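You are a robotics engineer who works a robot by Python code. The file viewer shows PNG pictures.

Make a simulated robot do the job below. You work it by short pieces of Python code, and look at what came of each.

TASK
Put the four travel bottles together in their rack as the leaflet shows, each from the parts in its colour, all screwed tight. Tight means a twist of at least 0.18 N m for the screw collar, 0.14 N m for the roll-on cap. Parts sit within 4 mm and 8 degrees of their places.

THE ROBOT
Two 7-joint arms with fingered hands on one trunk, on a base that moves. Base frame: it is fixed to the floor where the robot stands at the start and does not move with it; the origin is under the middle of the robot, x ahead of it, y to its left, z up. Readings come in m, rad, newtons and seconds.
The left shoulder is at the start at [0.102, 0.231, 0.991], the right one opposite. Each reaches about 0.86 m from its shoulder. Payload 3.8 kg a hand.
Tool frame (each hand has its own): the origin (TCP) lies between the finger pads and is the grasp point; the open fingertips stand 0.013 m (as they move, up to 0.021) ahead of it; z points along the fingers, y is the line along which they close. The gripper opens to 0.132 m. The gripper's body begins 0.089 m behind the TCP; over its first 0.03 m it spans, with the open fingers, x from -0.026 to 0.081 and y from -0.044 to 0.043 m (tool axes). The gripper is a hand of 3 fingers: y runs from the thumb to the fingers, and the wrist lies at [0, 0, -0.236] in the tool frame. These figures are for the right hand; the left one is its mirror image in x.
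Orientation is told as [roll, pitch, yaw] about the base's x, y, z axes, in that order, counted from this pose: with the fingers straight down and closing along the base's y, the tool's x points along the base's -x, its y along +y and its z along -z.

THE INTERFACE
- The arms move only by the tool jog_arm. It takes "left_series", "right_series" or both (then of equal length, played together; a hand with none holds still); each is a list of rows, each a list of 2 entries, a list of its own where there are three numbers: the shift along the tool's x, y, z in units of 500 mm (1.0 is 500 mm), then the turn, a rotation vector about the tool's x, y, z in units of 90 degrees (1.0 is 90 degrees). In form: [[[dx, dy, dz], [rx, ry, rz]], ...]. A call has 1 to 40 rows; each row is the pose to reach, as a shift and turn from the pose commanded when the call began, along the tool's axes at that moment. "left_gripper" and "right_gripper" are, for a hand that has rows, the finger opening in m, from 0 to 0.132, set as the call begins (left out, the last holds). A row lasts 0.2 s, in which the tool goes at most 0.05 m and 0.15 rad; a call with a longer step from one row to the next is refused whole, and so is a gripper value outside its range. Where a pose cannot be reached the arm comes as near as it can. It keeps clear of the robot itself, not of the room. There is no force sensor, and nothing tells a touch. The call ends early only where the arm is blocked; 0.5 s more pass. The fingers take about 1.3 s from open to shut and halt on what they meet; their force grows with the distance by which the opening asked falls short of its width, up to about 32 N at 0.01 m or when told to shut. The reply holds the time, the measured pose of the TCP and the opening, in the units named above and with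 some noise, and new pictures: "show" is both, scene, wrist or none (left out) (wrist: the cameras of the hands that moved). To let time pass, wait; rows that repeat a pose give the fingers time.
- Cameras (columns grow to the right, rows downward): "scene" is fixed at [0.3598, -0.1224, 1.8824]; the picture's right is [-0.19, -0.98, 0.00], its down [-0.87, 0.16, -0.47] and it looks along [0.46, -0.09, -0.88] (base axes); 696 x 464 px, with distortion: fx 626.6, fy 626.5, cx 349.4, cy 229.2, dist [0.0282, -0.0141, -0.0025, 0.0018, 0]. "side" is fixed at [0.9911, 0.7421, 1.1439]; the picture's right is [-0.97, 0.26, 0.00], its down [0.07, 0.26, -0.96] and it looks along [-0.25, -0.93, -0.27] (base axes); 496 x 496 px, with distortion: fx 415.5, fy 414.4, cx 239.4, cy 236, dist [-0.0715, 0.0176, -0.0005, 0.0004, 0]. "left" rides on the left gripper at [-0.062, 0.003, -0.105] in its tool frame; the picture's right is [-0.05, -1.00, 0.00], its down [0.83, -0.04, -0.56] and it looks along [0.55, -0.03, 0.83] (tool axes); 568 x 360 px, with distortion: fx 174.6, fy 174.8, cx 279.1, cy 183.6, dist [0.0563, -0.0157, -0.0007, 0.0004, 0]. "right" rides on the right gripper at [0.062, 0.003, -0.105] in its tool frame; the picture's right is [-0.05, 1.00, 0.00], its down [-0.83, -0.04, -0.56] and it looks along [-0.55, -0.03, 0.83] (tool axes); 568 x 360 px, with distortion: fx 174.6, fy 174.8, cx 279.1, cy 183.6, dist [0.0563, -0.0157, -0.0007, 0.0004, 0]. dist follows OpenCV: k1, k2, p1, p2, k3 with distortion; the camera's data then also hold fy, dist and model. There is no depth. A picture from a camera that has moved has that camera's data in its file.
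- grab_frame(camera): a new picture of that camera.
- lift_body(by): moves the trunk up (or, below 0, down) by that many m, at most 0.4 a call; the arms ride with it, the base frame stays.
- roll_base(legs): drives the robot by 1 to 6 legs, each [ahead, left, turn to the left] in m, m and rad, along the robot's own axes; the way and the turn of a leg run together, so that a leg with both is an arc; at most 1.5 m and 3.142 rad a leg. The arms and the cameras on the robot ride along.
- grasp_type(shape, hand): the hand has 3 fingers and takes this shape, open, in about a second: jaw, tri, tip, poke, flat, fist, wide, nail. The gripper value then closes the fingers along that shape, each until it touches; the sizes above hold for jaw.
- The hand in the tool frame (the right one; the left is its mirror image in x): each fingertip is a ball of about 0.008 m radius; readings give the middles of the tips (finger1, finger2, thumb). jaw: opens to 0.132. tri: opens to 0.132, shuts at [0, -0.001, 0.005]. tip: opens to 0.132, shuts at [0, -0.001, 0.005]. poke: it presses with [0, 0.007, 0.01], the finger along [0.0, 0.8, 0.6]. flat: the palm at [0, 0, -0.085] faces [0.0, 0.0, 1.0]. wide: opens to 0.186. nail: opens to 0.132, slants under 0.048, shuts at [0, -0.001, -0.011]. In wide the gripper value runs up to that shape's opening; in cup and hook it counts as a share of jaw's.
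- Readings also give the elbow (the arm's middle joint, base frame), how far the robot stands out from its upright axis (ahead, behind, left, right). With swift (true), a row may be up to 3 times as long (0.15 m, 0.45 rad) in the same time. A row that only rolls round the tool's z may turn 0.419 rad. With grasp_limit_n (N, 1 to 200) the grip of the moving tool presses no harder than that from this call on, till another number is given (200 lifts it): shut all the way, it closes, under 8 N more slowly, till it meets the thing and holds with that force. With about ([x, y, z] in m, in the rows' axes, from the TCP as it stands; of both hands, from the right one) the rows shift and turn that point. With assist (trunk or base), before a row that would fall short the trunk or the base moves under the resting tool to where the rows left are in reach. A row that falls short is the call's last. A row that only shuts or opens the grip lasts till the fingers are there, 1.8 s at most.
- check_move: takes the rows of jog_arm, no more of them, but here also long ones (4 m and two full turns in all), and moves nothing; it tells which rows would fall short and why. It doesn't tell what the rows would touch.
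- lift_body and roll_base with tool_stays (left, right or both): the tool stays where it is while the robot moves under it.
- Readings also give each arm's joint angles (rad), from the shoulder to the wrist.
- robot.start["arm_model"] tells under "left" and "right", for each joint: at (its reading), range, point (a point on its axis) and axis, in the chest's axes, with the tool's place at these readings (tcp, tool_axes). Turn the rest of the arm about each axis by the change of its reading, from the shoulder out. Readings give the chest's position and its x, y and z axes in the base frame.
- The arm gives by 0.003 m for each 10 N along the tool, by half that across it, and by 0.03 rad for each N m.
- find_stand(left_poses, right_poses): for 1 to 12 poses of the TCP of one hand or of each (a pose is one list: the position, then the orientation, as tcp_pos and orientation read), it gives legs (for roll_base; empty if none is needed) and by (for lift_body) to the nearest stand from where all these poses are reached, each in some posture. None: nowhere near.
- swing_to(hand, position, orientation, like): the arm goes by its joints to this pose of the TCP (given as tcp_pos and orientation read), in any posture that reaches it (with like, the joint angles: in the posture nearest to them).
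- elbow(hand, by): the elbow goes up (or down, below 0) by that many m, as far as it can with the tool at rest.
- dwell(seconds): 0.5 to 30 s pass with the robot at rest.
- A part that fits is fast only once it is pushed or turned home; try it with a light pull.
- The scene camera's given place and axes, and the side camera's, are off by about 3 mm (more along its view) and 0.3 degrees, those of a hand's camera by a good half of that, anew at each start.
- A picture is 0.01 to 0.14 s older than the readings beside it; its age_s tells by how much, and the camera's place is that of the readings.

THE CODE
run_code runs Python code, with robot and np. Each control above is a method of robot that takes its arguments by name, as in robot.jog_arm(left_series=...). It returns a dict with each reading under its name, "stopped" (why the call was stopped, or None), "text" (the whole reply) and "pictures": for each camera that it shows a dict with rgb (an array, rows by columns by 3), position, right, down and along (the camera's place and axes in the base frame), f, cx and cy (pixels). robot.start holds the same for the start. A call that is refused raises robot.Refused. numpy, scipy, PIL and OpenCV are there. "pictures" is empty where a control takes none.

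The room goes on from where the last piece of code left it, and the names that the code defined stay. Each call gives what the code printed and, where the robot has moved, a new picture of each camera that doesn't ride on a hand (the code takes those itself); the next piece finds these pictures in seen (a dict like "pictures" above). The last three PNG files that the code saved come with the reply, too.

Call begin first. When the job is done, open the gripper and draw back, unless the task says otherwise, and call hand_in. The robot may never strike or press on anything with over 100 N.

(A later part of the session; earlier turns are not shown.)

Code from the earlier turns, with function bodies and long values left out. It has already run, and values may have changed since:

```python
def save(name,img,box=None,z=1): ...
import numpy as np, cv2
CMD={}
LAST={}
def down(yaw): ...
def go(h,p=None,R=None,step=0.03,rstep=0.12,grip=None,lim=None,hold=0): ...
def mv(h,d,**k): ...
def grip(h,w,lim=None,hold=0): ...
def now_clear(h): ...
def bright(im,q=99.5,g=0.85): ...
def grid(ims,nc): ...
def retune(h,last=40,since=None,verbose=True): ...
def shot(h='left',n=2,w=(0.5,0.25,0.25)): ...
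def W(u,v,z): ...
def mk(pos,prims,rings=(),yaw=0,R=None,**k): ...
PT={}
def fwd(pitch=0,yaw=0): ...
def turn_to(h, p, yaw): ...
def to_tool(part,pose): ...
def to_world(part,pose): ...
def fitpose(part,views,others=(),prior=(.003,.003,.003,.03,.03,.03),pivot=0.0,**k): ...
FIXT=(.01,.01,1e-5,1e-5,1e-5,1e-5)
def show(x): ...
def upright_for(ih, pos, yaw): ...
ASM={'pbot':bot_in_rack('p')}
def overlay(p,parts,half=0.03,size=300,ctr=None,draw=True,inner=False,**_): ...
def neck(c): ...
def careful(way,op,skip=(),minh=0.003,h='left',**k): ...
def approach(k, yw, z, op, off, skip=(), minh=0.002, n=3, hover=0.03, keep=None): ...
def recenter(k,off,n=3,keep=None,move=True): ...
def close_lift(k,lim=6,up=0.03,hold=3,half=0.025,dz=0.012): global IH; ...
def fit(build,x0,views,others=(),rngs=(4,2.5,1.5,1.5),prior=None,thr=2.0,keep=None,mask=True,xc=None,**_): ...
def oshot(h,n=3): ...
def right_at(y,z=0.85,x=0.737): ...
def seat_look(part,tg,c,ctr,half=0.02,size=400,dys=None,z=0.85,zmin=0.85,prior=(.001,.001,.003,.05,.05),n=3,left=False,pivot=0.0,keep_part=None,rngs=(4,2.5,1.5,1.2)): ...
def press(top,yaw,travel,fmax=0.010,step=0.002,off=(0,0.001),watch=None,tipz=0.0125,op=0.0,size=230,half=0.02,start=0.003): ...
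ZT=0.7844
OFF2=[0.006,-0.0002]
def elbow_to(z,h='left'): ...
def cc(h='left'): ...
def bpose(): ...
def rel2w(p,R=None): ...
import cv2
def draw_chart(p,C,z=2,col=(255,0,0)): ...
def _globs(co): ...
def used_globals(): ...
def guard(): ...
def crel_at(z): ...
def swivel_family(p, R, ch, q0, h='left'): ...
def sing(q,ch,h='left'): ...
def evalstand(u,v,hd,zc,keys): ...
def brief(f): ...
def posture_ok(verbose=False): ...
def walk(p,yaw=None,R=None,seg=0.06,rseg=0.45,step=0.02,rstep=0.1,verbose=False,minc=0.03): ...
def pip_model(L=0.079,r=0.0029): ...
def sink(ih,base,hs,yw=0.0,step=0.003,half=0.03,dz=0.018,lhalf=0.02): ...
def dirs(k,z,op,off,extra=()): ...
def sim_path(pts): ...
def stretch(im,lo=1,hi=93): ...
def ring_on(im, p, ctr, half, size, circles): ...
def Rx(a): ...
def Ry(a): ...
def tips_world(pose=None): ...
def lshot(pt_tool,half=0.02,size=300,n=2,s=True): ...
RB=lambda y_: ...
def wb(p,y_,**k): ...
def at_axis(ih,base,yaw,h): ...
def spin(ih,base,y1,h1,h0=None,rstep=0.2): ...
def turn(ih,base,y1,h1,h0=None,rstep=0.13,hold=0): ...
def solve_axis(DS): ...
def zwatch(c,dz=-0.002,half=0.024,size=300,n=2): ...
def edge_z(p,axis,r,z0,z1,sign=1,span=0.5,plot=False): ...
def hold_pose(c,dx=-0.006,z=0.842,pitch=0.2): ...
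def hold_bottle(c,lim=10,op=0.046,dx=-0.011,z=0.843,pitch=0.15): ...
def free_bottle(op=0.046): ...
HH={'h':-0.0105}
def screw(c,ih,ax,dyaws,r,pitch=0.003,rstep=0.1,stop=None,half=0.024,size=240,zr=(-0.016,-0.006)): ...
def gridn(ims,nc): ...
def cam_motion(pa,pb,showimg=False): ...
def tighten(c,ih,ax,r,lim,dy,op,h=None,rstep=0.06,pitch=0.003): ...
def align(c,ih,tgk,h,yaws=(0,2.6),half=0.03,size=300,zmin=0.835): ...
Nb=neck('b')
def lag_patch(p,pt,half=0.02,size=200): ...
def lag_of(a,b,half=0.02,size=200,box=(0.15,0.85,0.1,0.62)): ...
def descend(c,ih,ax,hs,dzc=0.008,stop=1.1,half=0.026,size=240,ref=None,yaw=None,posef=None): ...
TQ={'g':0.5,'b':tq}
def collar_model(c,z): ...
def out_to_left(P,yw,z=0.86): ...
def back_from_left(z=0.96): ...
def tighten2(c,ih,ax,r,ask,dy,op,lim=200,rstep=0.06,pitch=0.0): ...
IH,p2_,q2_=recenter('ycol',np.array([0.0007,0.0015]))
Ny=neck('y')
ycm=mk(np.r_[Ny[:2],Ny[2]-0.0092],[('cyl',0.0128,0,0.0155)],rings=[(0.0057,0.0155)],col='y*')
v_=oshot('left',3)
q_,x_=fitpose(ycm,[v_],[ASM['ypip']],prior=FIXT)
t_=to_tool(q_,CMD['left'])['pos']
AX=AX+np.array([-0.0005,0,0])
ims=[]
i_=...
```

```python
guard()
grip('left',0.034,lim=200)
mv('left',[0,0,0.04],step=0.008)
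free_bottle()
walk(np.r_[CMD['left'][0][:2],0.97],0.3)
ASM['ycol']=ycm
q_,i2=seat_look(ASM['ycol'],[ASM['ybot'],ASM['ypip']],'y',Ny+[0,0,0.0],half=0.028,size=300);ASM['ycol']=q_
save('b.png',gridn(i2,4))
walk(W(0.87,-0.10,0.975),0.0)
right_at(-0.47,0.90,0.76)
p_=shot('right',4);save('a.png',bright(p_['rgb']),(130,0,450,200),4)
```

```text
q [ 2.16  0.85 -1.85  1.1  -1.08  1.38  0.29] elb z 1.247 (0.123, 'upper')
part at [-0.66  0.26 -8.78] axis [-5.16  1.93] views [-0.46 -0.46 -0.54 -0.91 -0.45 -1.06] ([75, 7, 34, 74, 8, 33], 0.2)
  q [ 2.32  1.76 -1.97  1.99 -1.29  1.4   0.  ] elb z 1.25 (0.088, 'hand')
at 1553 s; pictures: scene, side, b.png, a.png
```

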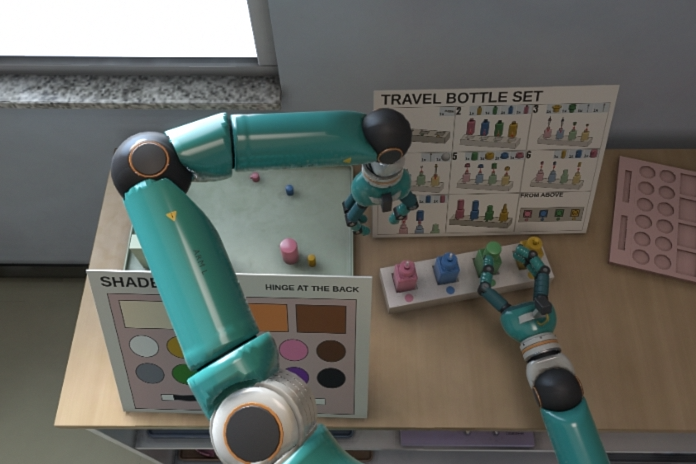

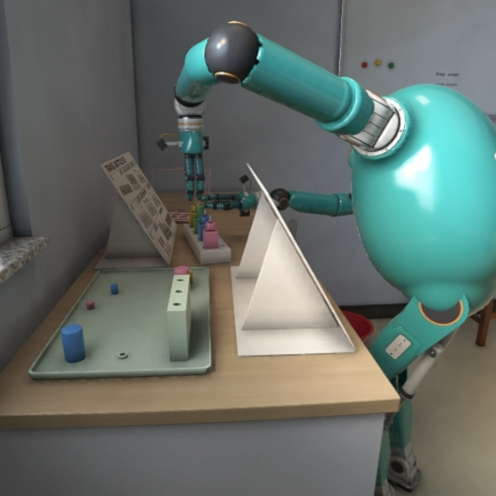

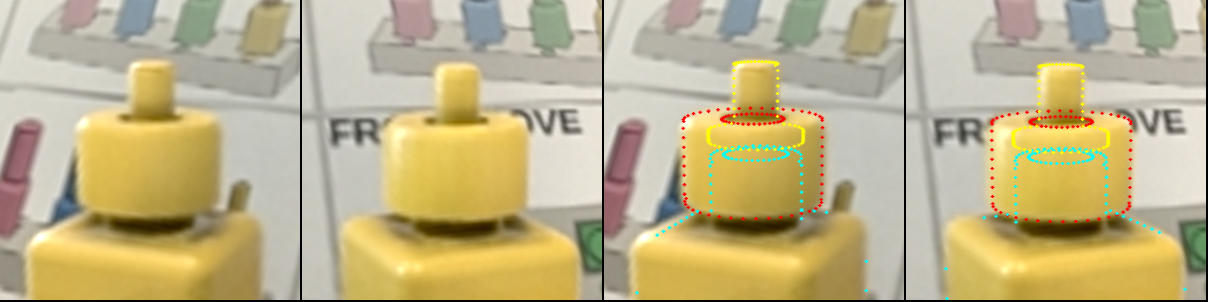

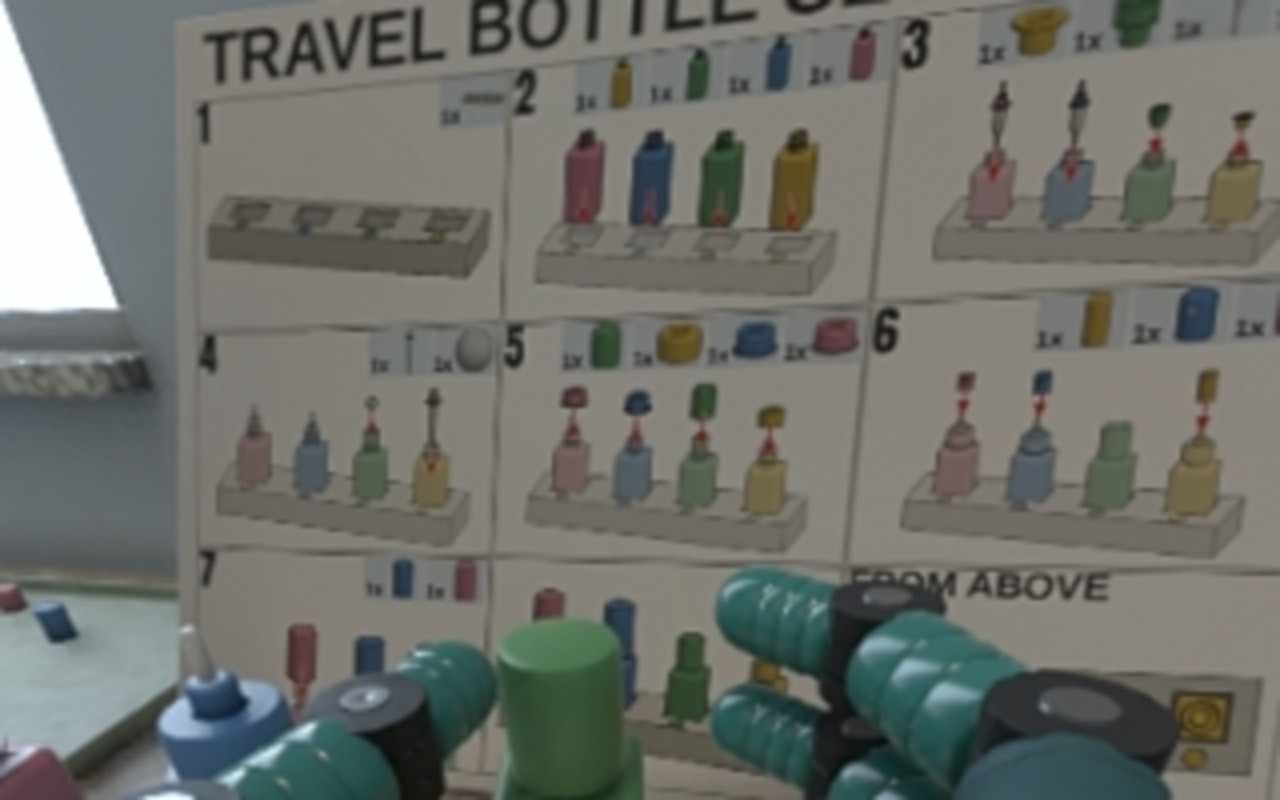

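```python
go('right',np.array([0.70,-0.50,0.88]),fwd(0,0),step=0.02)
for k_,z_ in(('ybulb',0.0187),('bhead',0.017),('phead',0.0158)):
    print(k_,[(d_[0],d_[1]) for d_ in dirs(k_,ZT+z_,0.024,OFF2) if d_[1]>3])
```

```text
ybulb [(-165, 10.3), (-150, 14.7), (-135, 11.4), (-120, 9.8), (-105, 9.9), (-90, 8.3), (60, 7.0), (75, 7.0), (90, 5.7)]
bhead [(-180, 37.9), (-165, 30.0), (-150, 23.7), (-135, 19.3), (-120, 16.9), (-105, 16.6), (-90, 14.8), (-75, 13.6), (-60, 14.6), (-45, 17.6), (-30, 23.0), (-15, 22.3), (0, 23.4), (15, 29.0), (30, 30.1), (45, 26.9), (60, 25.2), (75, 25.3), (90, 26.9), (105, 30.1), (120, 34.6), (135, 32.6), (150, 34.3), (165, 39.2), (180, 37.9)]
phead [(-180, 7.6), (120, 5.5), (135, 10.9), (150, 16.5), (165, 13.3), (180, 7.6)]
at 1554 s; pictures: scene, side
```

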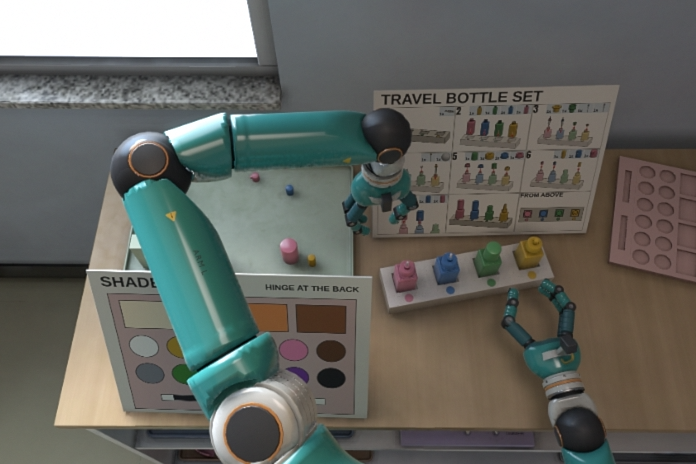

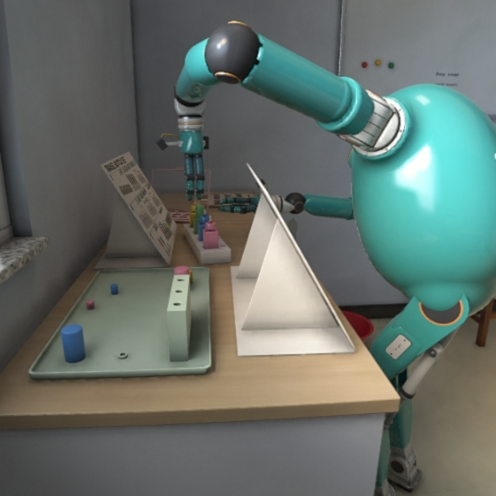

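```python
guard()
grip('left',0.024)
yw_=np.radians(-120);Pu=PT['ybulb']['pos']
walk(W(0.91,-0.02,0.95),-0.8);walk(W(0.90,0.01,0.92),yw_)
walk(np.r_[(Pu-down(yw_)@np.r_[OFF2,0])[:2],0.875],yw_);retune('left')
print(now_clear('left'))
IH,p2_,q2_=approach('ybulb',yw_,ZT+0.0187,0.024,OFF2+[0.0003,0],hover=0.04)
posture_ok(True)
ims=[overlay(p2_,[q2_],0.025,500,q2_['pos']+[0,0,0.015],draw=d_) for d_ in(0,1)]
save('a.png',grid(ims,2))
```

```text
q [ 2.19  1.94 -1.94  1.93 -1.35  1.4  -1.03] elb z 1.233 (0.118, 'upper')
  q [ 2.05  2.02 -1.9   2.   -1.39  1.32 -2.35] elb z 1.223 (0.108, 'fing')
  q [ 1.96  2.02 -1.96  2.09 -1.47  1.18 -2.3 ] elb z 1.223 (0.087, 'hand')
retune left 40 [-0.39  0.18 -0.24] [-1.8 -0.8  2.7]
(0.033, 'chart', 'fing')
clear (0.02, 'pcap')
hover [-0.37  0.19] ([60], 0.14)
clear (0.0096, 'rimF')
Traceback (most recent call last):
  File "code195", line 7, in <module>
    IH,p2_,q2_=approach('ybulb',yw_,ZT+0.0187,0.024,OFF2+[0.0003,0],hover=0.04)
               ~~~~~~~~^^^^^^^^^^^^^^^^^^^^^^^^^^^^^^^^^^^^^^^^^^^^^^^^^^^^^^^^
ValueError: operands could not be broadcast together with shapes (2,) (4,)
at 1565 s; pictures: scene, side
```

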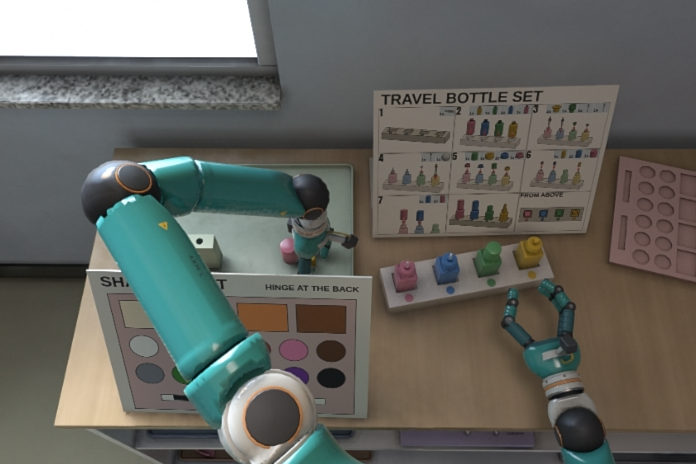

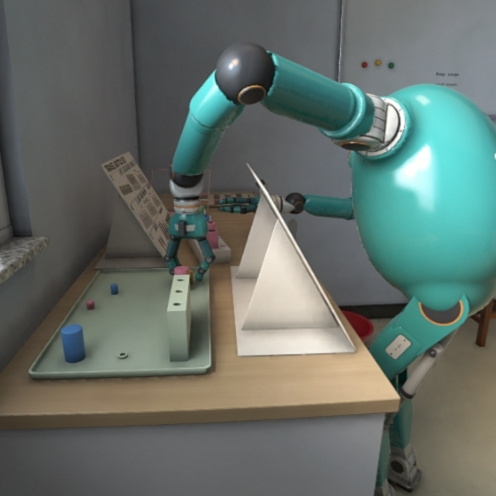

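```python
OFP=np.array([0.0063,-0.0001])
posture_ok(True);print(now_clear('left'))
IH,p2_,q2_=recenter('ybulb',OFP)
grip('left',0.015,hold=2)
IH,p2_,q2_=recenter('ybulb',OFP);print(LAST['r']['left_fingertips'])
ims=[overlay(p2_,[q2_],0.025,500,q2_['pos']+[0,0,0.015],draw=d_) for d_ in(0,1)]
save('a.png',grid(ims,2))
```

```text
q [ 1.81  1.89 -2.04  2.04 -1.55  0.93 -2.24] elb z 1.214 (0.053, 'fing')
(0.02, 'chart', 'fing')
in tool [ 5.96 -0.49 18.66] ([60], 0.21) err [-1.5  0.4 -1.6]
in tool [ 5.77  0.21 18.86] ([45], 0.2) err [-1.1  0.4 -1.2]
[[-0.0114, 0.0129, 0.0042], [0.0124, 0.0126, 0.0051], [0.0005, -0.0148, 0.003]]
at 1568 s; pictures: scene, side, a.png
```

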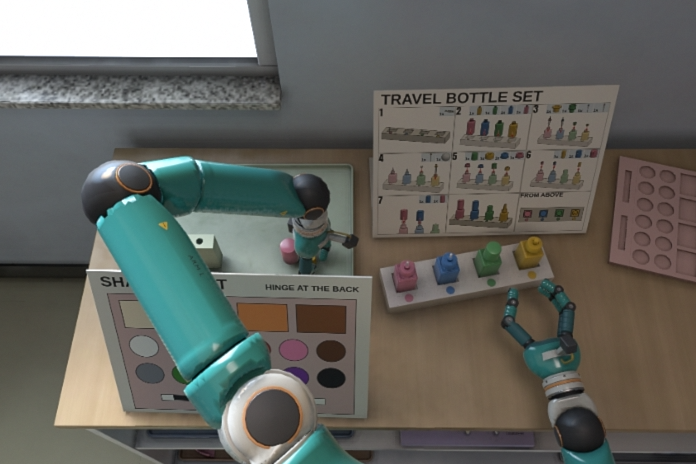

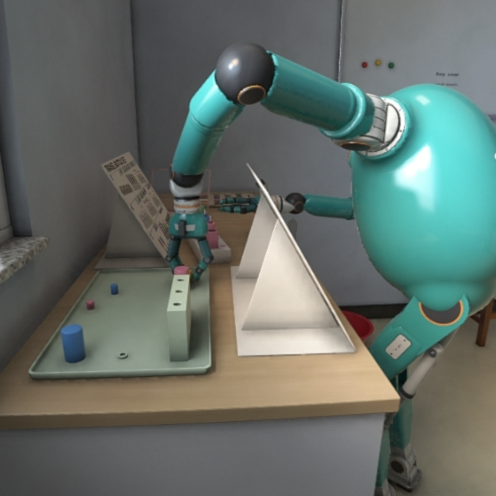

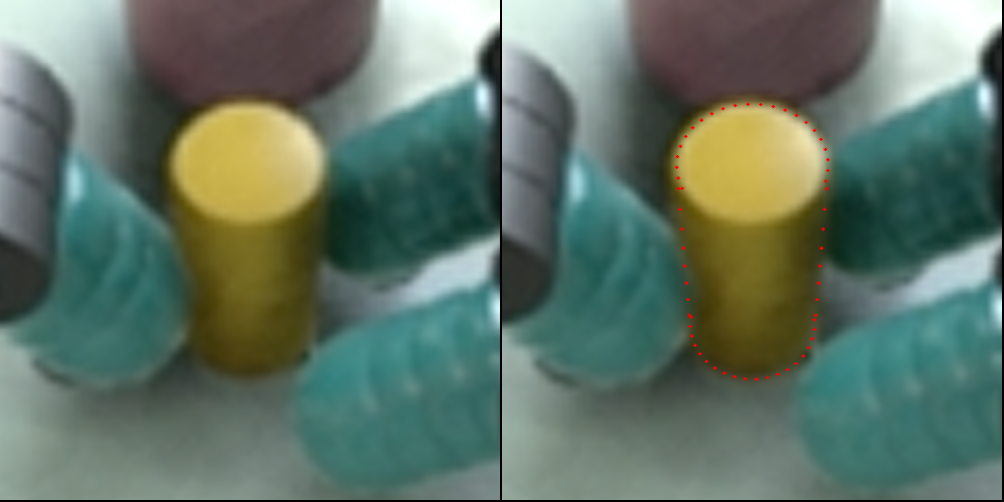

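```python
IH['prims']=[('cyl',0.0072,0,0.0298)]
ims=close_lift('ybulb',lim=4,up=0.03,dz=0.015)
save('a.png',grid(ims,4))
```

```text
open 0.0106 [[-0.0123, 0.0109, 0.0043], [0.0124, 0.0126, 0.0051], [-0.0006, -0.0136, 0.0031]] 1568.8
open 0.0105 [[-0.0119, 0.0103, 0.0047], [0.0124, 0.0126, 0.0051], [-0.0006, -0.0136, 0.0031]]
shift [ 0.21 -0.87 -0.03  3.66 10.76 -0.  ] ([37], 0.32)
IH [ 5.62  0.35 18.89] [ 1.87 10.15]
at 1571 s; pictures: scene, side, a.png
```

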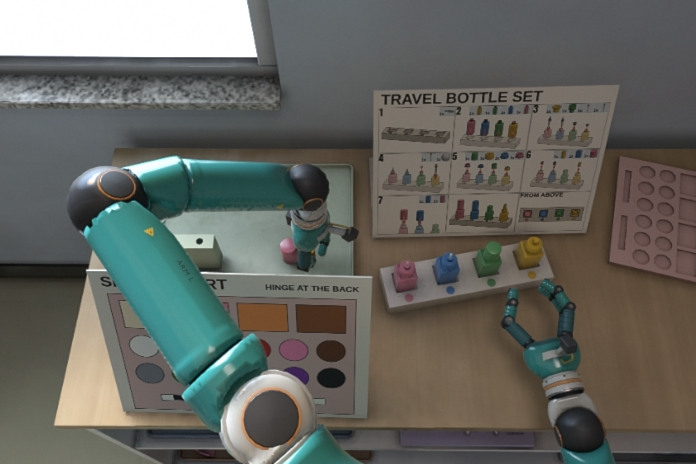

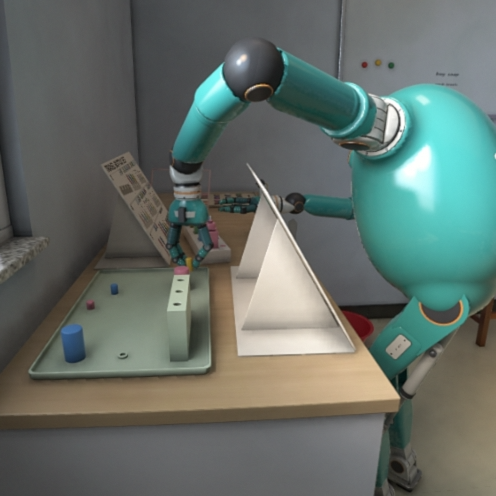

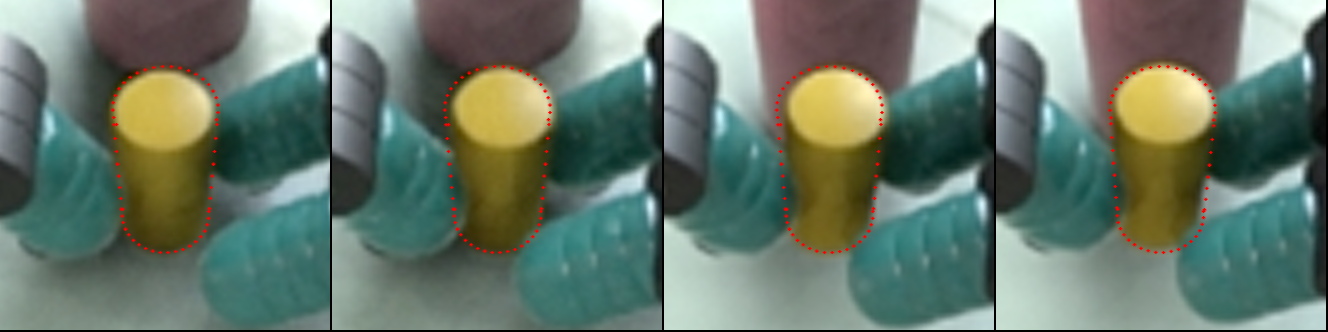

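```python
guard()
PT.pop('ybulb',None)
walk(np.r_[CMD['left'][0][:2],0.90],yw_);walk(W(0.91,-0.02,0.955),-1.0);walk(W(0.86,-0.12,0.965),0.0)
walk(np.r_[at_axis(IH,Ny,0,0)[0][:2],0.965],0.0)
if LAST['r']['left_elbow'][2]<1.2: elbow_to(1.24)
walk(at_axis(IH,Ny,0,0.024)[0],0.0);retune('left')
def held_look(c,tgk,ctr,pivot=0.014,half=0.028,size=350,prior=(.002,.002,.001,.06,.06),left=True,z=0.85,**k):
    global IH
    wp=to_world(IH,CMD['left'])
    q,ims=seat_look(wp,[ASM[k_] for k_ in tgk],c,ctr,half=half,size=size,prior=prior,left=left,pivot=pivot,z=z,**k)
    return q,ims
q_,ims=held_look('y',('ycol','ypip','ybot'),Ny+[0,0,0.028])
save('a.png',gridn(ims,3))
```

```text
q [ 1.92  2.05 -1.83  2.09 -1.42  1.25 -2.31] elb z 1.224 (0.088, 'hand')
  q [ 1.92  1.94 -1.65  1.93 -1.33  1.42 -1.24] elb z 1.231 (0.111, 'fing')
  q [ 2.01  1.7  -1.64  2.   -1.32  1.42  0.08] elb z 1.239 (0.08, 'hand')
  q [ 2.05  0.86 -1.65  1.07 -1.23  1.47  0.01] elb z 1.221 (0.103, 'upper')
  q [ 1.98  0.84 -1.66  1.09 -1.26  1.4   0.02] elb z 1.199 (0.087, 'upper')
retune left 40 [ 0.21  0.06 -0.16] [-0.1  1.9  1.5]
part at [ 0.47 -0.53 24.73] axis [12.57 15.07] views [ 0.17 -0.42 -0.35 -0.1   0.02 -1.21  0.83  0.37 -0.25] ([48, 72, 34, 8, 46, 75, 31, 8, 30, 22, 0, 11], 0.24)
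at 1589 s; pictures: scene, side, a.png
```

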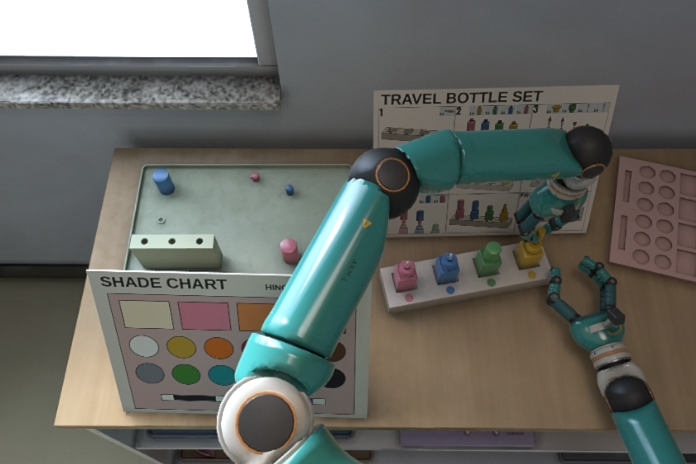

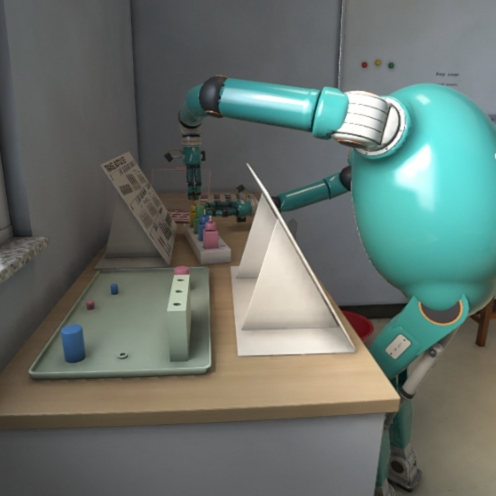

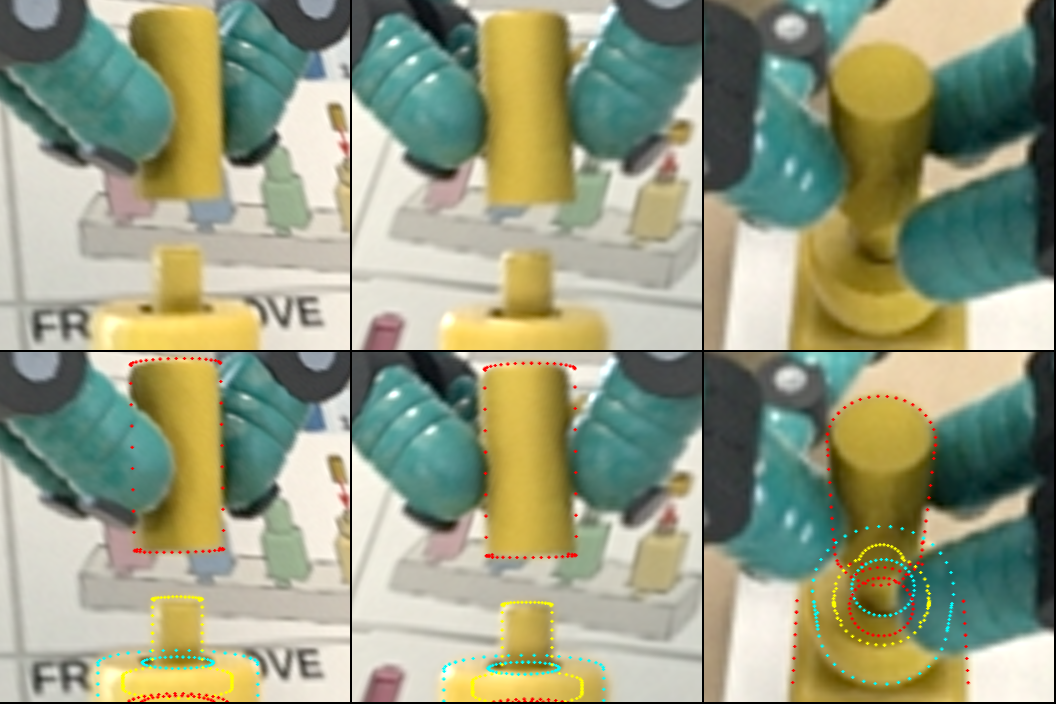

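```python
IH=to_tool(q_,CMD['left']);print(show(IH['pos']),show(IH['R'][:2,2]))
def pose_fn(base,yw): return lambda h:upright_for(IH,np.array(base)+[0,0,h],yw)
pf_=pose_fn(Ny,0.0)
go('left',*pf_(0.0195),step=0.002,hold=1)
q2_,ims=held_look('y',('ycol','ypip','ybot'),Ny+[0,0,0.02],half=0.02,size=240)
BASE=Ny-0.7*np.r_[(q2_['pos']-Ny)[:2],0];pf_=pose_fn(BASE,0.0)
ims2=descend('y',IH,BASE,[0.0185,0.017,0.0155,0.014,0.0125,0.011,0.0095,0.008,0.0065],dzc=0.008,stop=1.2,posef=pf_)
save('a.png',gridn(ims[:3]+ims2,4))
```

```text
[ 5.32 -0.23 18.01] [-10.66  15.  ]
part at [ 1.48 -0.34 20.16] axis [-42.46  19.78] views [ 0.01 -0.01 -1.71 -0.12 -0.09 -1.23  0.22  0.4  -1.05] ([48, 52, 29, 7, 52, 73, 29, 8, 32, 17, 0, 11], 0.26)
h 18.5 lag [-0. -0.] 1.0 err [-0.6 -0.7 -1.3] [[-11.9, 10.3, 4.7], [11.7, 12.0, 5.4], [-0.6, -13.6, 3.1]]
h 17.0 lag [0.41 0.23] 0.99 err [-0.4 -0.  -0.2] [[-11.9, 10.3, 4.7], [11.7, 12.0, 5.4], [-0.6, -13.6, 3.1]]
h 15.5 lag [0.12 0.34] 0.99 err [ 0.8 -1.9 -0.4] [[-11.9, 10.3, 4.7], [11.7, 12.0, 5.4], [-0.6, -13.6, 3.1]]
h 14.0 lag [-0.07  0.87] 0.99 err [-0.4  0.3 -0.4] [[-11.9, 10.3, 4.7], [11.7, 12.0, 5.4], [-0.6, -13.6, 3.1]]
h 12.5 lag [-0.03  0.05] 0.99 err [ 0.6 -0.3 -0.5] [[-11.9, 10.3, 4.7], [11.7, 12.0, 5.4], [-0.6, -13.6, 3.1]]
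h 11.0 lag [0.26 0.06] 0.99 err [ 0.4 -0.8 -0.5] [[-11.9, 10.3, 4.7], [11.7, 12.0, 5.4], [-0.6, -13.6, 3.1]]
h 9.5 lag [0.26 0.47] 0.99 err [-1.4 -0.4  0.2] [[-11.9, 10.3, 4.7], [11.7, 12.0, 5.4], [-0.6, -13.6, 3.1]]
h 8.0 lag [0.33 0.66] 0.99 err [ 0.4 -1.2 -0.9] [[-11.9, 10.3, 4.7], [11.7, 12.0, 5.4], [-0.6, -13.6, 3.1]]
h 6.5 lag [0.32 0.42] 0.99 err [-0.5 -1.  -0.7] [[-11.9, 10.3, 4.7], [11.7, 12.0, 5.4], [-0.6, -13.6, 3.1]]
at 1596 s; pictures: scene, side, a.png
```

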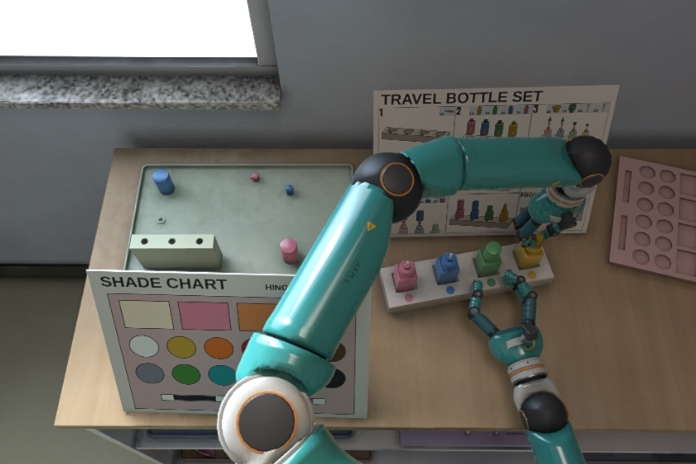

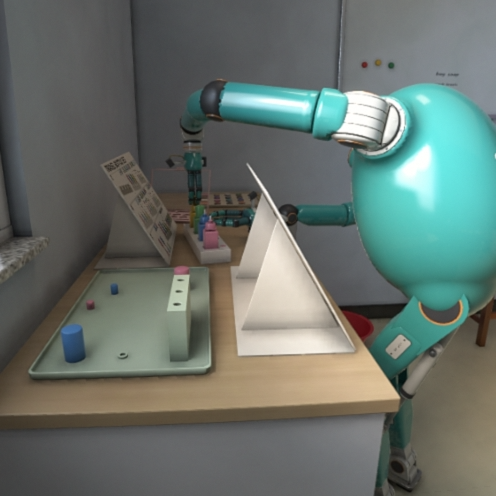

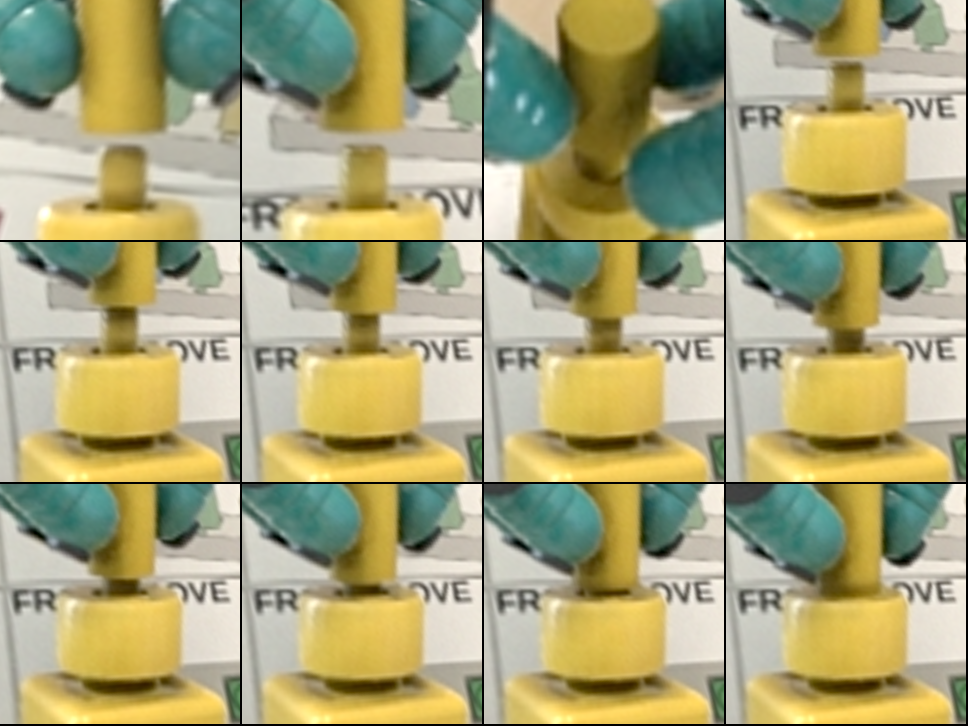

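```python
ims2=descend('y',IH,BASE,[0.0065,0.0055,0.0045],dzc=0.008,stop=1.2,posef=pf_)
grip('left',0.024,hold=2);mv('left',[0,0,0.035],step=0.008)
go('left',np.r_[CMD['left'][0][:2],0.945],down(0.0),step=0.01);LAST['yaw']=0.0
ASM['ybulb']=mk(np.r_[Ny[:2],Ny[2]+0.0067],[('cyl',0.0072,0,0.0298)],nl=10,col='y')
q_,i0=seat_look(ASM['ybulb'],[ASM['ycol'],ASM['ybot']],'y',Ny+[0,0,0.016],half=0.028,size=300,pivot=0.0);ASM['ybulb']=q_
TOP=q_['pos']+q_['R'][:,2]*0.0298
ims=press(TOP,0.0,0.002,fmax=0.004,off=(0,0.001),watch=Ny+[0,0,0.02],tipz=0.012,size=300,half=0.028)
mv('left',[0,0,0.025],step=0.004,hold=1)
q_,i1=seat_look(ASM['ybulb'],[ASM['ycol'],ASM['ybot']],'y',Ny+[0,0,0.016],half=0.028,size=300,pivot=0.0);ASM['ybulb']=q_
save('a.png',gridn(i0[:2]+ims+i1[:2],4))
```

```text
h 6.5 lag [-0. -0.] 1.0 err [-0.6 -0.9 -0.7] [[-11.9, 10.3, 4.7], [11.7, 12.0, 5.4], [-0.6, -13.6, 3.1]]
h 5.5 lag [-0.02  1.  ] 1.0 err [-0.6 -0.9  0.3] [[-11.9, 10.3, 4.7], [11.7, 12.0, 5.4], [-0.6, -13.6, 3.1]]
h 4.5 lag [0.13 1.63] 0.99 err [-0.5 -1.   0.8] [[-11.9, 10.3, 4.7], [11.7, 12.0, 5.4], [-0.6, -13.6, 3.1]]
part at [ 0.47 -0.25  7.99] axis [-4.09  0.95] views [-0.25  0.57 -0.95 -0.82  0.41 -1.47] ([54, 47, 9, 55, 60, 8], 0.2)
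cmd 0.0  give [-0.6  0.6 -1.5]  sunk 1.5 [[-0.0118, -0.0008, 0.0022], [0.0116, 0.0002, 0.0018], [-0.0001, 0.0032, 0.0006]]
cmd 2.0  give [-1.7  0.6 -1.2]  sunk 3.2 [[-0.0118, -0.0008, 0.0022], [0.0116, 0.0002, 0.0018], [-0.0001, 0.0032, 0.0006]]
cmd 4.0  give [-1.7  0.4  0.3]  sunk 3.7 [[-0.0118, -0.0008, 0.0022], [0.0116, 0.0002, 0.0018], [-0.0001, 0.0032, 0.0006]]
cmd 6.0  give [-1.3 -0.8  3.5]  sunk 2.5 [[-0.013, -0.0006, 0.0013], [0.0116, 0.0002, 0.0018], [-0.0003, 0.003, -0.0009]]
cmd 8.0  give [-1.4 -1.1  5.2]  sunk 2.8 [[-0.013, -0.0006, 0.0013], [0.0116, 0.0002, 0.0018], [0.0, 0.0038, -0.0007]]
part at [ 0.56 -0.38  7.97] axis [0.91 2.5 ] views [-1.02  0.18 -1.75 -0.3  -0.03 -0.48] ([54, 49, 8, 54, 65, 10], 0.2)
at 1613 s; pictures: scene, side, a.png
```

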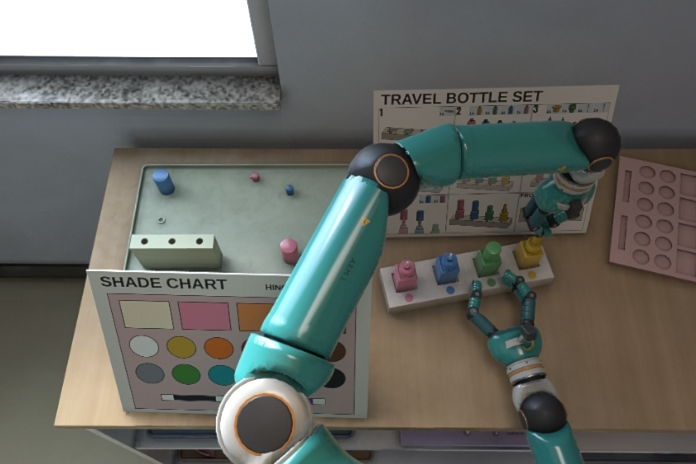

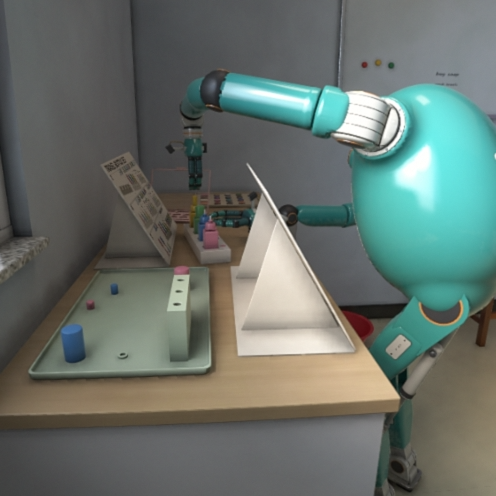

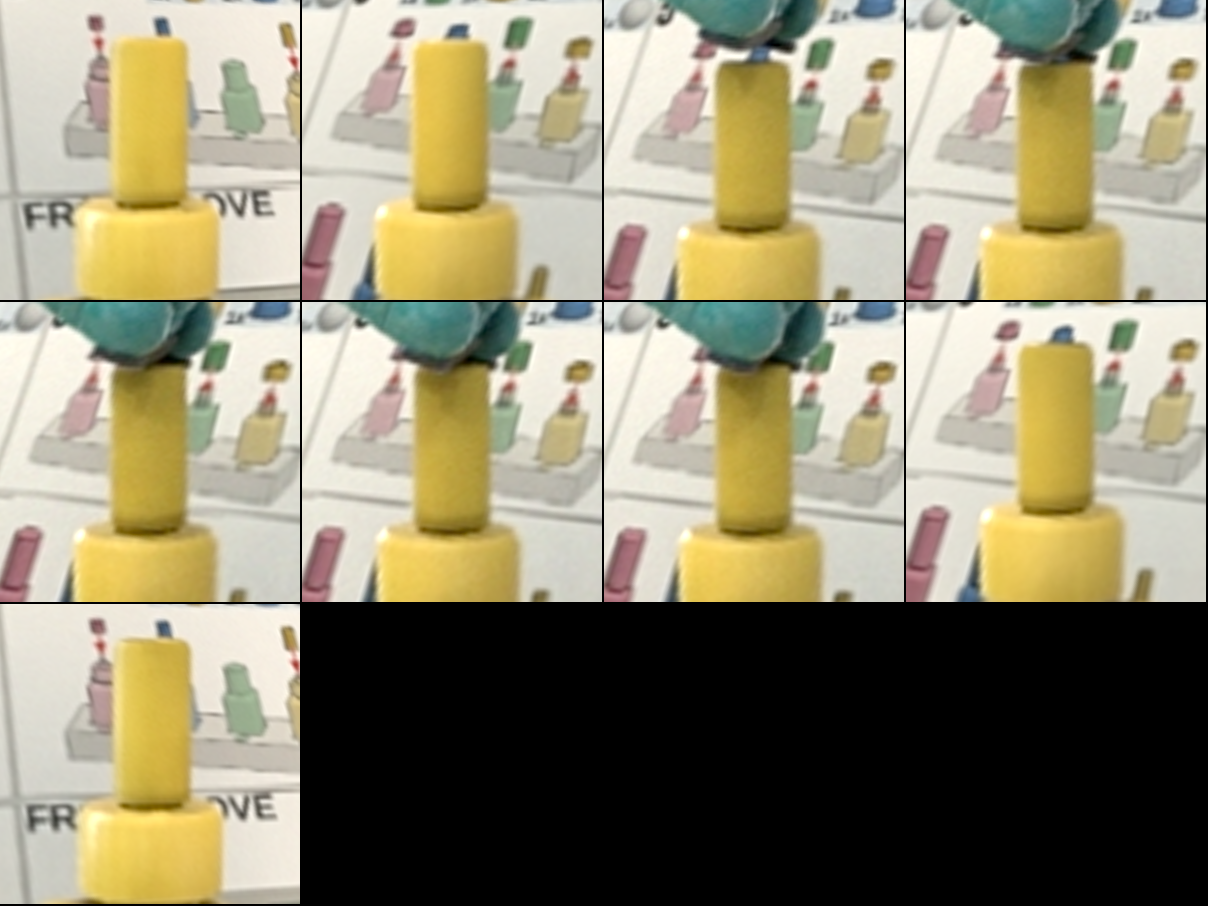

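```python
def pull_test(c,part,off,ztip,op,lim=4,up=0.004,yw=0.0,dz=0.0,half=0.04):
    N_=neck(c);R_=down(yw);p_=np.r_[(part['pos']-R_@np.r_[off,0])[:2],part['pos'][2]+ztip+0.0047]
    grip('left',op,lim=200,hold=1);go('left',np.r_[p_[:2],CMD['left'][0][2]],R_,step=0.004);go('left',p_,R_,step=0.006);LAST['yaw']=yw
    grip('left',0.0,lim=lim,hold=4);a=shot('right',2);mv('left',[0,0,up],step=0.001,hold=1);b=shot('right',2)
    mv('left',[0,0,-up-0.0005],step=0.001,hold=1);grip('left',op,hold=2);d=shot('right',2)
    ctr=N_+[0,0,dz];ims=[np.ascontiguousarray(overlay(v,[],half,360,ctr,draw=0)) for v in(a,b,d)]
    for im in ims:
        for y in range(0,360,45): cv2.line(im,(0,y),(12,y),(255,0,0),1)
    return ims
ims=pull_test('y',ASM['ybulb'],OFP,0.015,0.024)
mv('left',[0,0,0.035],step=0.008)
save('a.png',grid(ims,3))
```

```text
at 1625 s; pictures: scene, side, a.png
```

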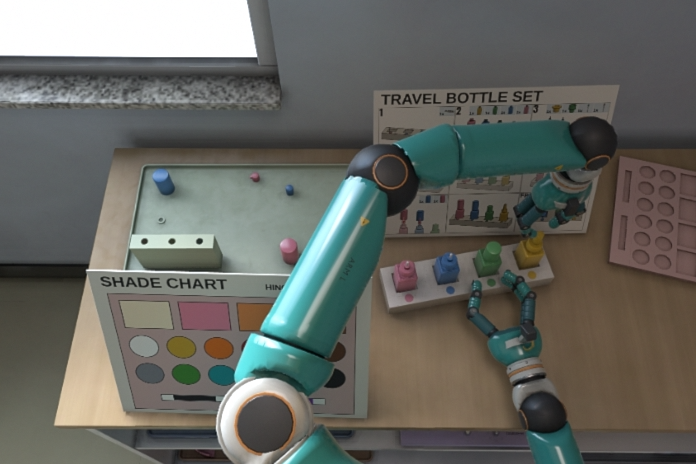

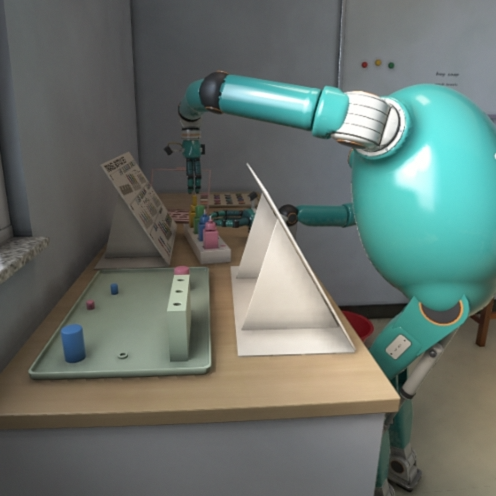

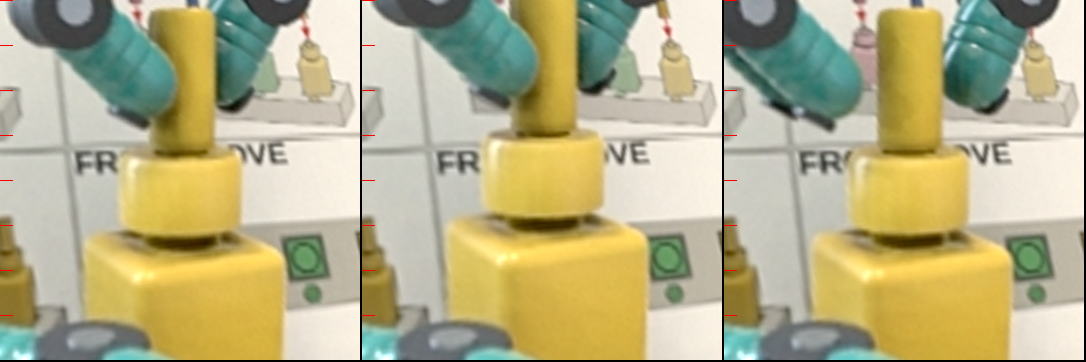

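```python
guard()
walk(np.r_[CMD['left'][0][:2],0.97],0.0)
go('right',np.array([0.70,-0.47,0.87]),fwd(0,0),step=0.03)
walk(W(0.87,-0.10,0.97),0.0);walk(W(0.92,0.0,0.94),0.0)
Ph=PT['bhead']['pos']
grip('left',0.04)
walk(W(1.0,0.06,0.86),0.0)
HV=[]
def hover_at(P,yw,z,op,skip):
    w_=turn_to('left',np.r_[(P-down(yw)@np.r_[OFP,0])[:2],z],yw);c_=careful(w_,op,skip,0.004,step=0.015);LAST['yaw']=yw;return c_
for y_ in(-1.57,0,1.57,3.1):
    print(hover_at(Ph,y_,0.825,0.04,('bhead',)));posture_ok(True);HV.append(shot('left',3))
save('a.png',grid([bright(overlay(v_,[],0.016,300,Ph+[0,0,0.01],draw=0)) for v_ in HV],4))
```

```text
q [ 2.05  0.86 -1.64  1.07 -1.23  1.49 -0.  ] elb z 1.219 (0.103, 'upper')
  q [ 2.01  1.75 -1.65  1.99 -1.31  1.43  0.02] elb z 1.24 (0.087, 'hand')
  q [ 1.88  1.96 -1.68  1.91 -1.34  1.36 -0.31] elb z 1.232 (0.12, 'upper')
  q [ 1.67  1.85 -1.79  1.55 -1.25  1.13 -0.65] elb z 1.218 (0.103, 'upper')
(0.0268, 'rimB')
  q [ 1.49  1.7  -1.72  1.28 -1.16  1.08 -2.37] elb z 1.192 (0.082, 'upper')
(0.0226, 'sill')
  q [ 1.58  1.69 -1.84  1.25 -1.11  1.06 -0.84] elb z 1.193 (0.085, 'upper')
(0.0262, 'sill')
  q [ 1.68  1.72 -1.96  1.3  -1.1   1.03  0.73] elb z 1.202 (0.09, 'upper')
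(0.0315, 'rimB')
  q [ 1.73  1.71 -2.02  1.32 -1.1   1.02  2.29] elb z 1.206 (0.094, 'upper')
at 1650 s; pictures: scene, side, a.png
```

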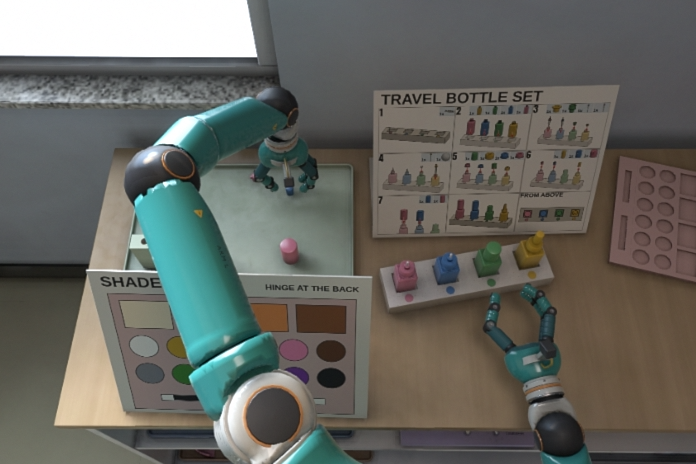

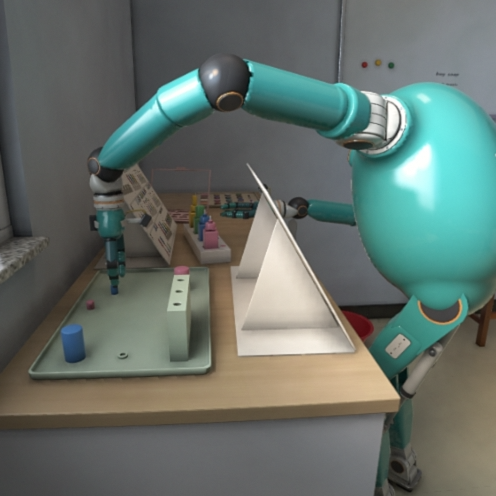

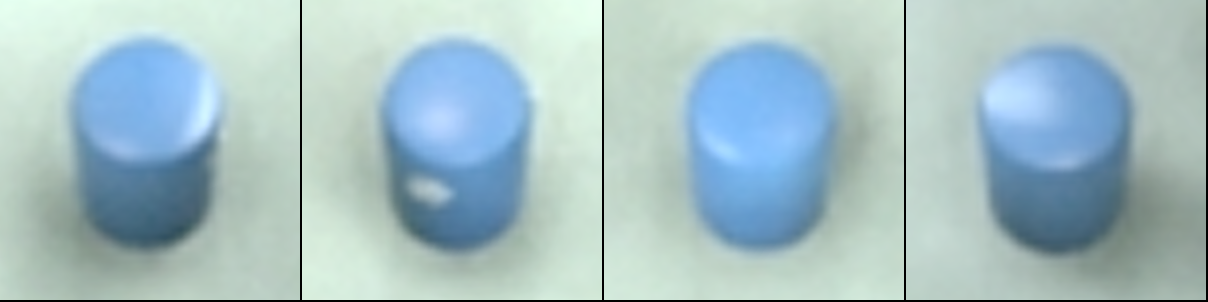

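```python
yw_=np.radians(135.5)
print(hover_at(Ph,yw_,0.825,0.04,('bhead',)));retune('left')
grip('left',0.024,hold=1)
IH,p2_,q2_=approach('bhead',yw_,ZT+0.0167,0.024,OFP,hover=0.025)
grip('left',0.017,hold=2)
IH,p2_,q2_=recenter('bhead',OFP+[0,0.0003]);print(LAST['r']['left_fingertips'])
ims=close_lift('bhead',lim=4,up=0.03,dz=0.010,half=0.02)
save('a.png',grid(ims,4))
```

```text
(0.0368, 'phead')
retune left 40 [ 0.59 -1.15 -0.64] [-0.6  1.4 -3.9]
clear (0.0445, 'phead')
hover [-0.29 -0.48] ([60], 0.11)
clear (0.0325, 'phead')
in tool [ 7.28  1.01 17.79] ([60], 0.18) err [-0.6  1.4  1.8]
in tool [ 6.16  0.5  17.56] ([41], 0.19) err [-0.5  1.7  0.8]
[[-0.012, 0.0172, 0.0054], [0.0129, 0.0157, 0.005], [-0.0004, -0.0183, 0.0035]]
open 0.0058 [[-0.0116, 0.0048, 0.0035], [0.0117, 0.0131, 0.0052], [0.0005, -0.0134, 0.004]] 1658.5
open 0.0057 [[-0.0116, 0.0048, 0.0035], [0.0115, 0.0141, 0.0061], [0.0, -0.0113, 0.0038]]
shift [-0.78 -0.79 -0.01  0.33 -0.55  0.  ] ([12], 0.13)
IH [ 6.3   1.31 17.57] [ 0.02 -0.19]
at 1661 s; pictures: scene, side, a.png
```

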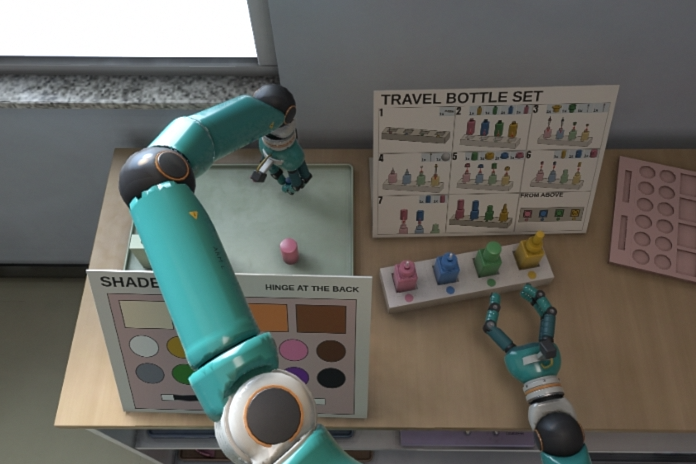

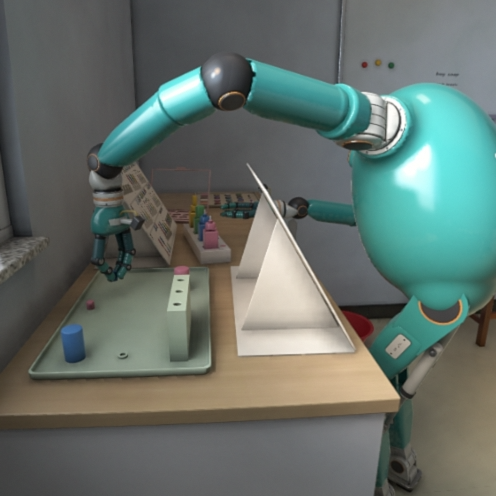

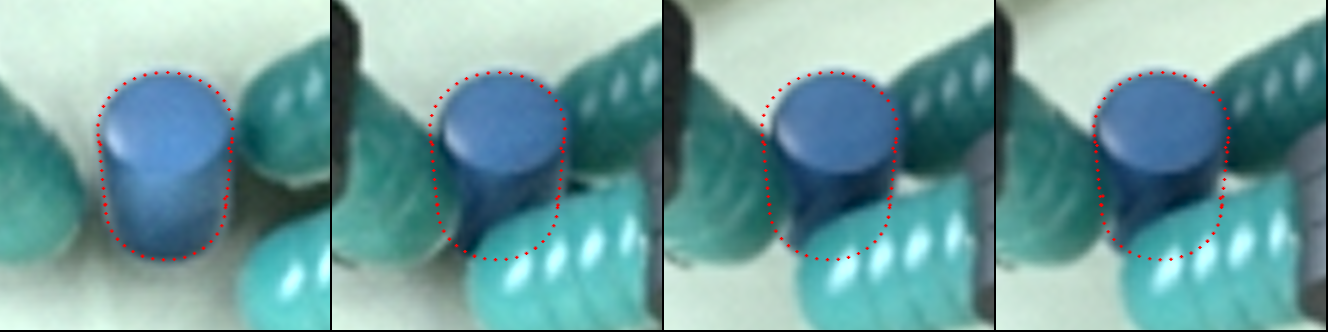

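```python
guard()
PT.pop('bhead',None)
walk(W(1.0,0.06,0.88),1.6);walk(W(0.92,0.0,0.95),0.6);walk(W(0.86,-0.12,0.965),-0.2)
YH=np.radians(-22)
walk(np.r_[at_axis(IH,Nb,YH,0)[0][:2],0.965],YH)
if LAST['r']['left_elbow'][2]<1.2: elbow_to(1.24)
walk(at_axis(IH,Nb,YH,0.029)[0],YH);retune('left')
DY3={'b':(0.068,0.0,-0.085),'p':(-0.008,-0.06,-0.125)}
q_,ims=held_look('b',('bcol','bpump','bbot'),Nb+[0,0,0.028],pivot=0.012,half=0.024,size=300,dys=DY3['b'],left=False)
save('a.png',gridn(ims,3));print([v_['position'] for v_ in LAST['V']])
```

```text
q [ 1.8   1.88 -1.87  1.56 -1.26  1.18  0.96] elb z 1.221 (0.109, 'upper')
  q [ 1.88  1.96 -1.66  1.91 -1.34  1.39  0.31] elb z 1.233 (0.12, 'upper')
  q [ 1.95  1.69 -1.59  1.99 -1.32  1.42 -0.12] elb z 1.237 (0.081, 'hand')
  q [ 1.97  1.36 -1.55  1.78 -1.32  1.45 -0.17] elb z 1.23 (0.107, 'upper')
  q [ 1.94  1.34 -1.63  1.79 -1.36  1.34 -0.16] elb z 1.223 (0.102, 'upper')
retune left 40 [-0.18  0.23 -0.09] [ 0.1 -1.6  1.2]
part at [ 1.24 -0.62 28.67] axis [-4.33 16.68] views [-0.99  0.55 -0.01 -0.33  1.14  0.13 -0.01  0.33  0.03] ([35, 66, 73, 5, 34, 72, 72, 18, 32, 68, 72, 5], 0.14)
[array([ 0.6292, -0.4732,  0.9131]), array([ 0.6295, -0.3884,  0.9128]), array([ 0.629 , -0.3199,  0.9126])]
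at 1676 s; pictures: scene, side, a.png
```

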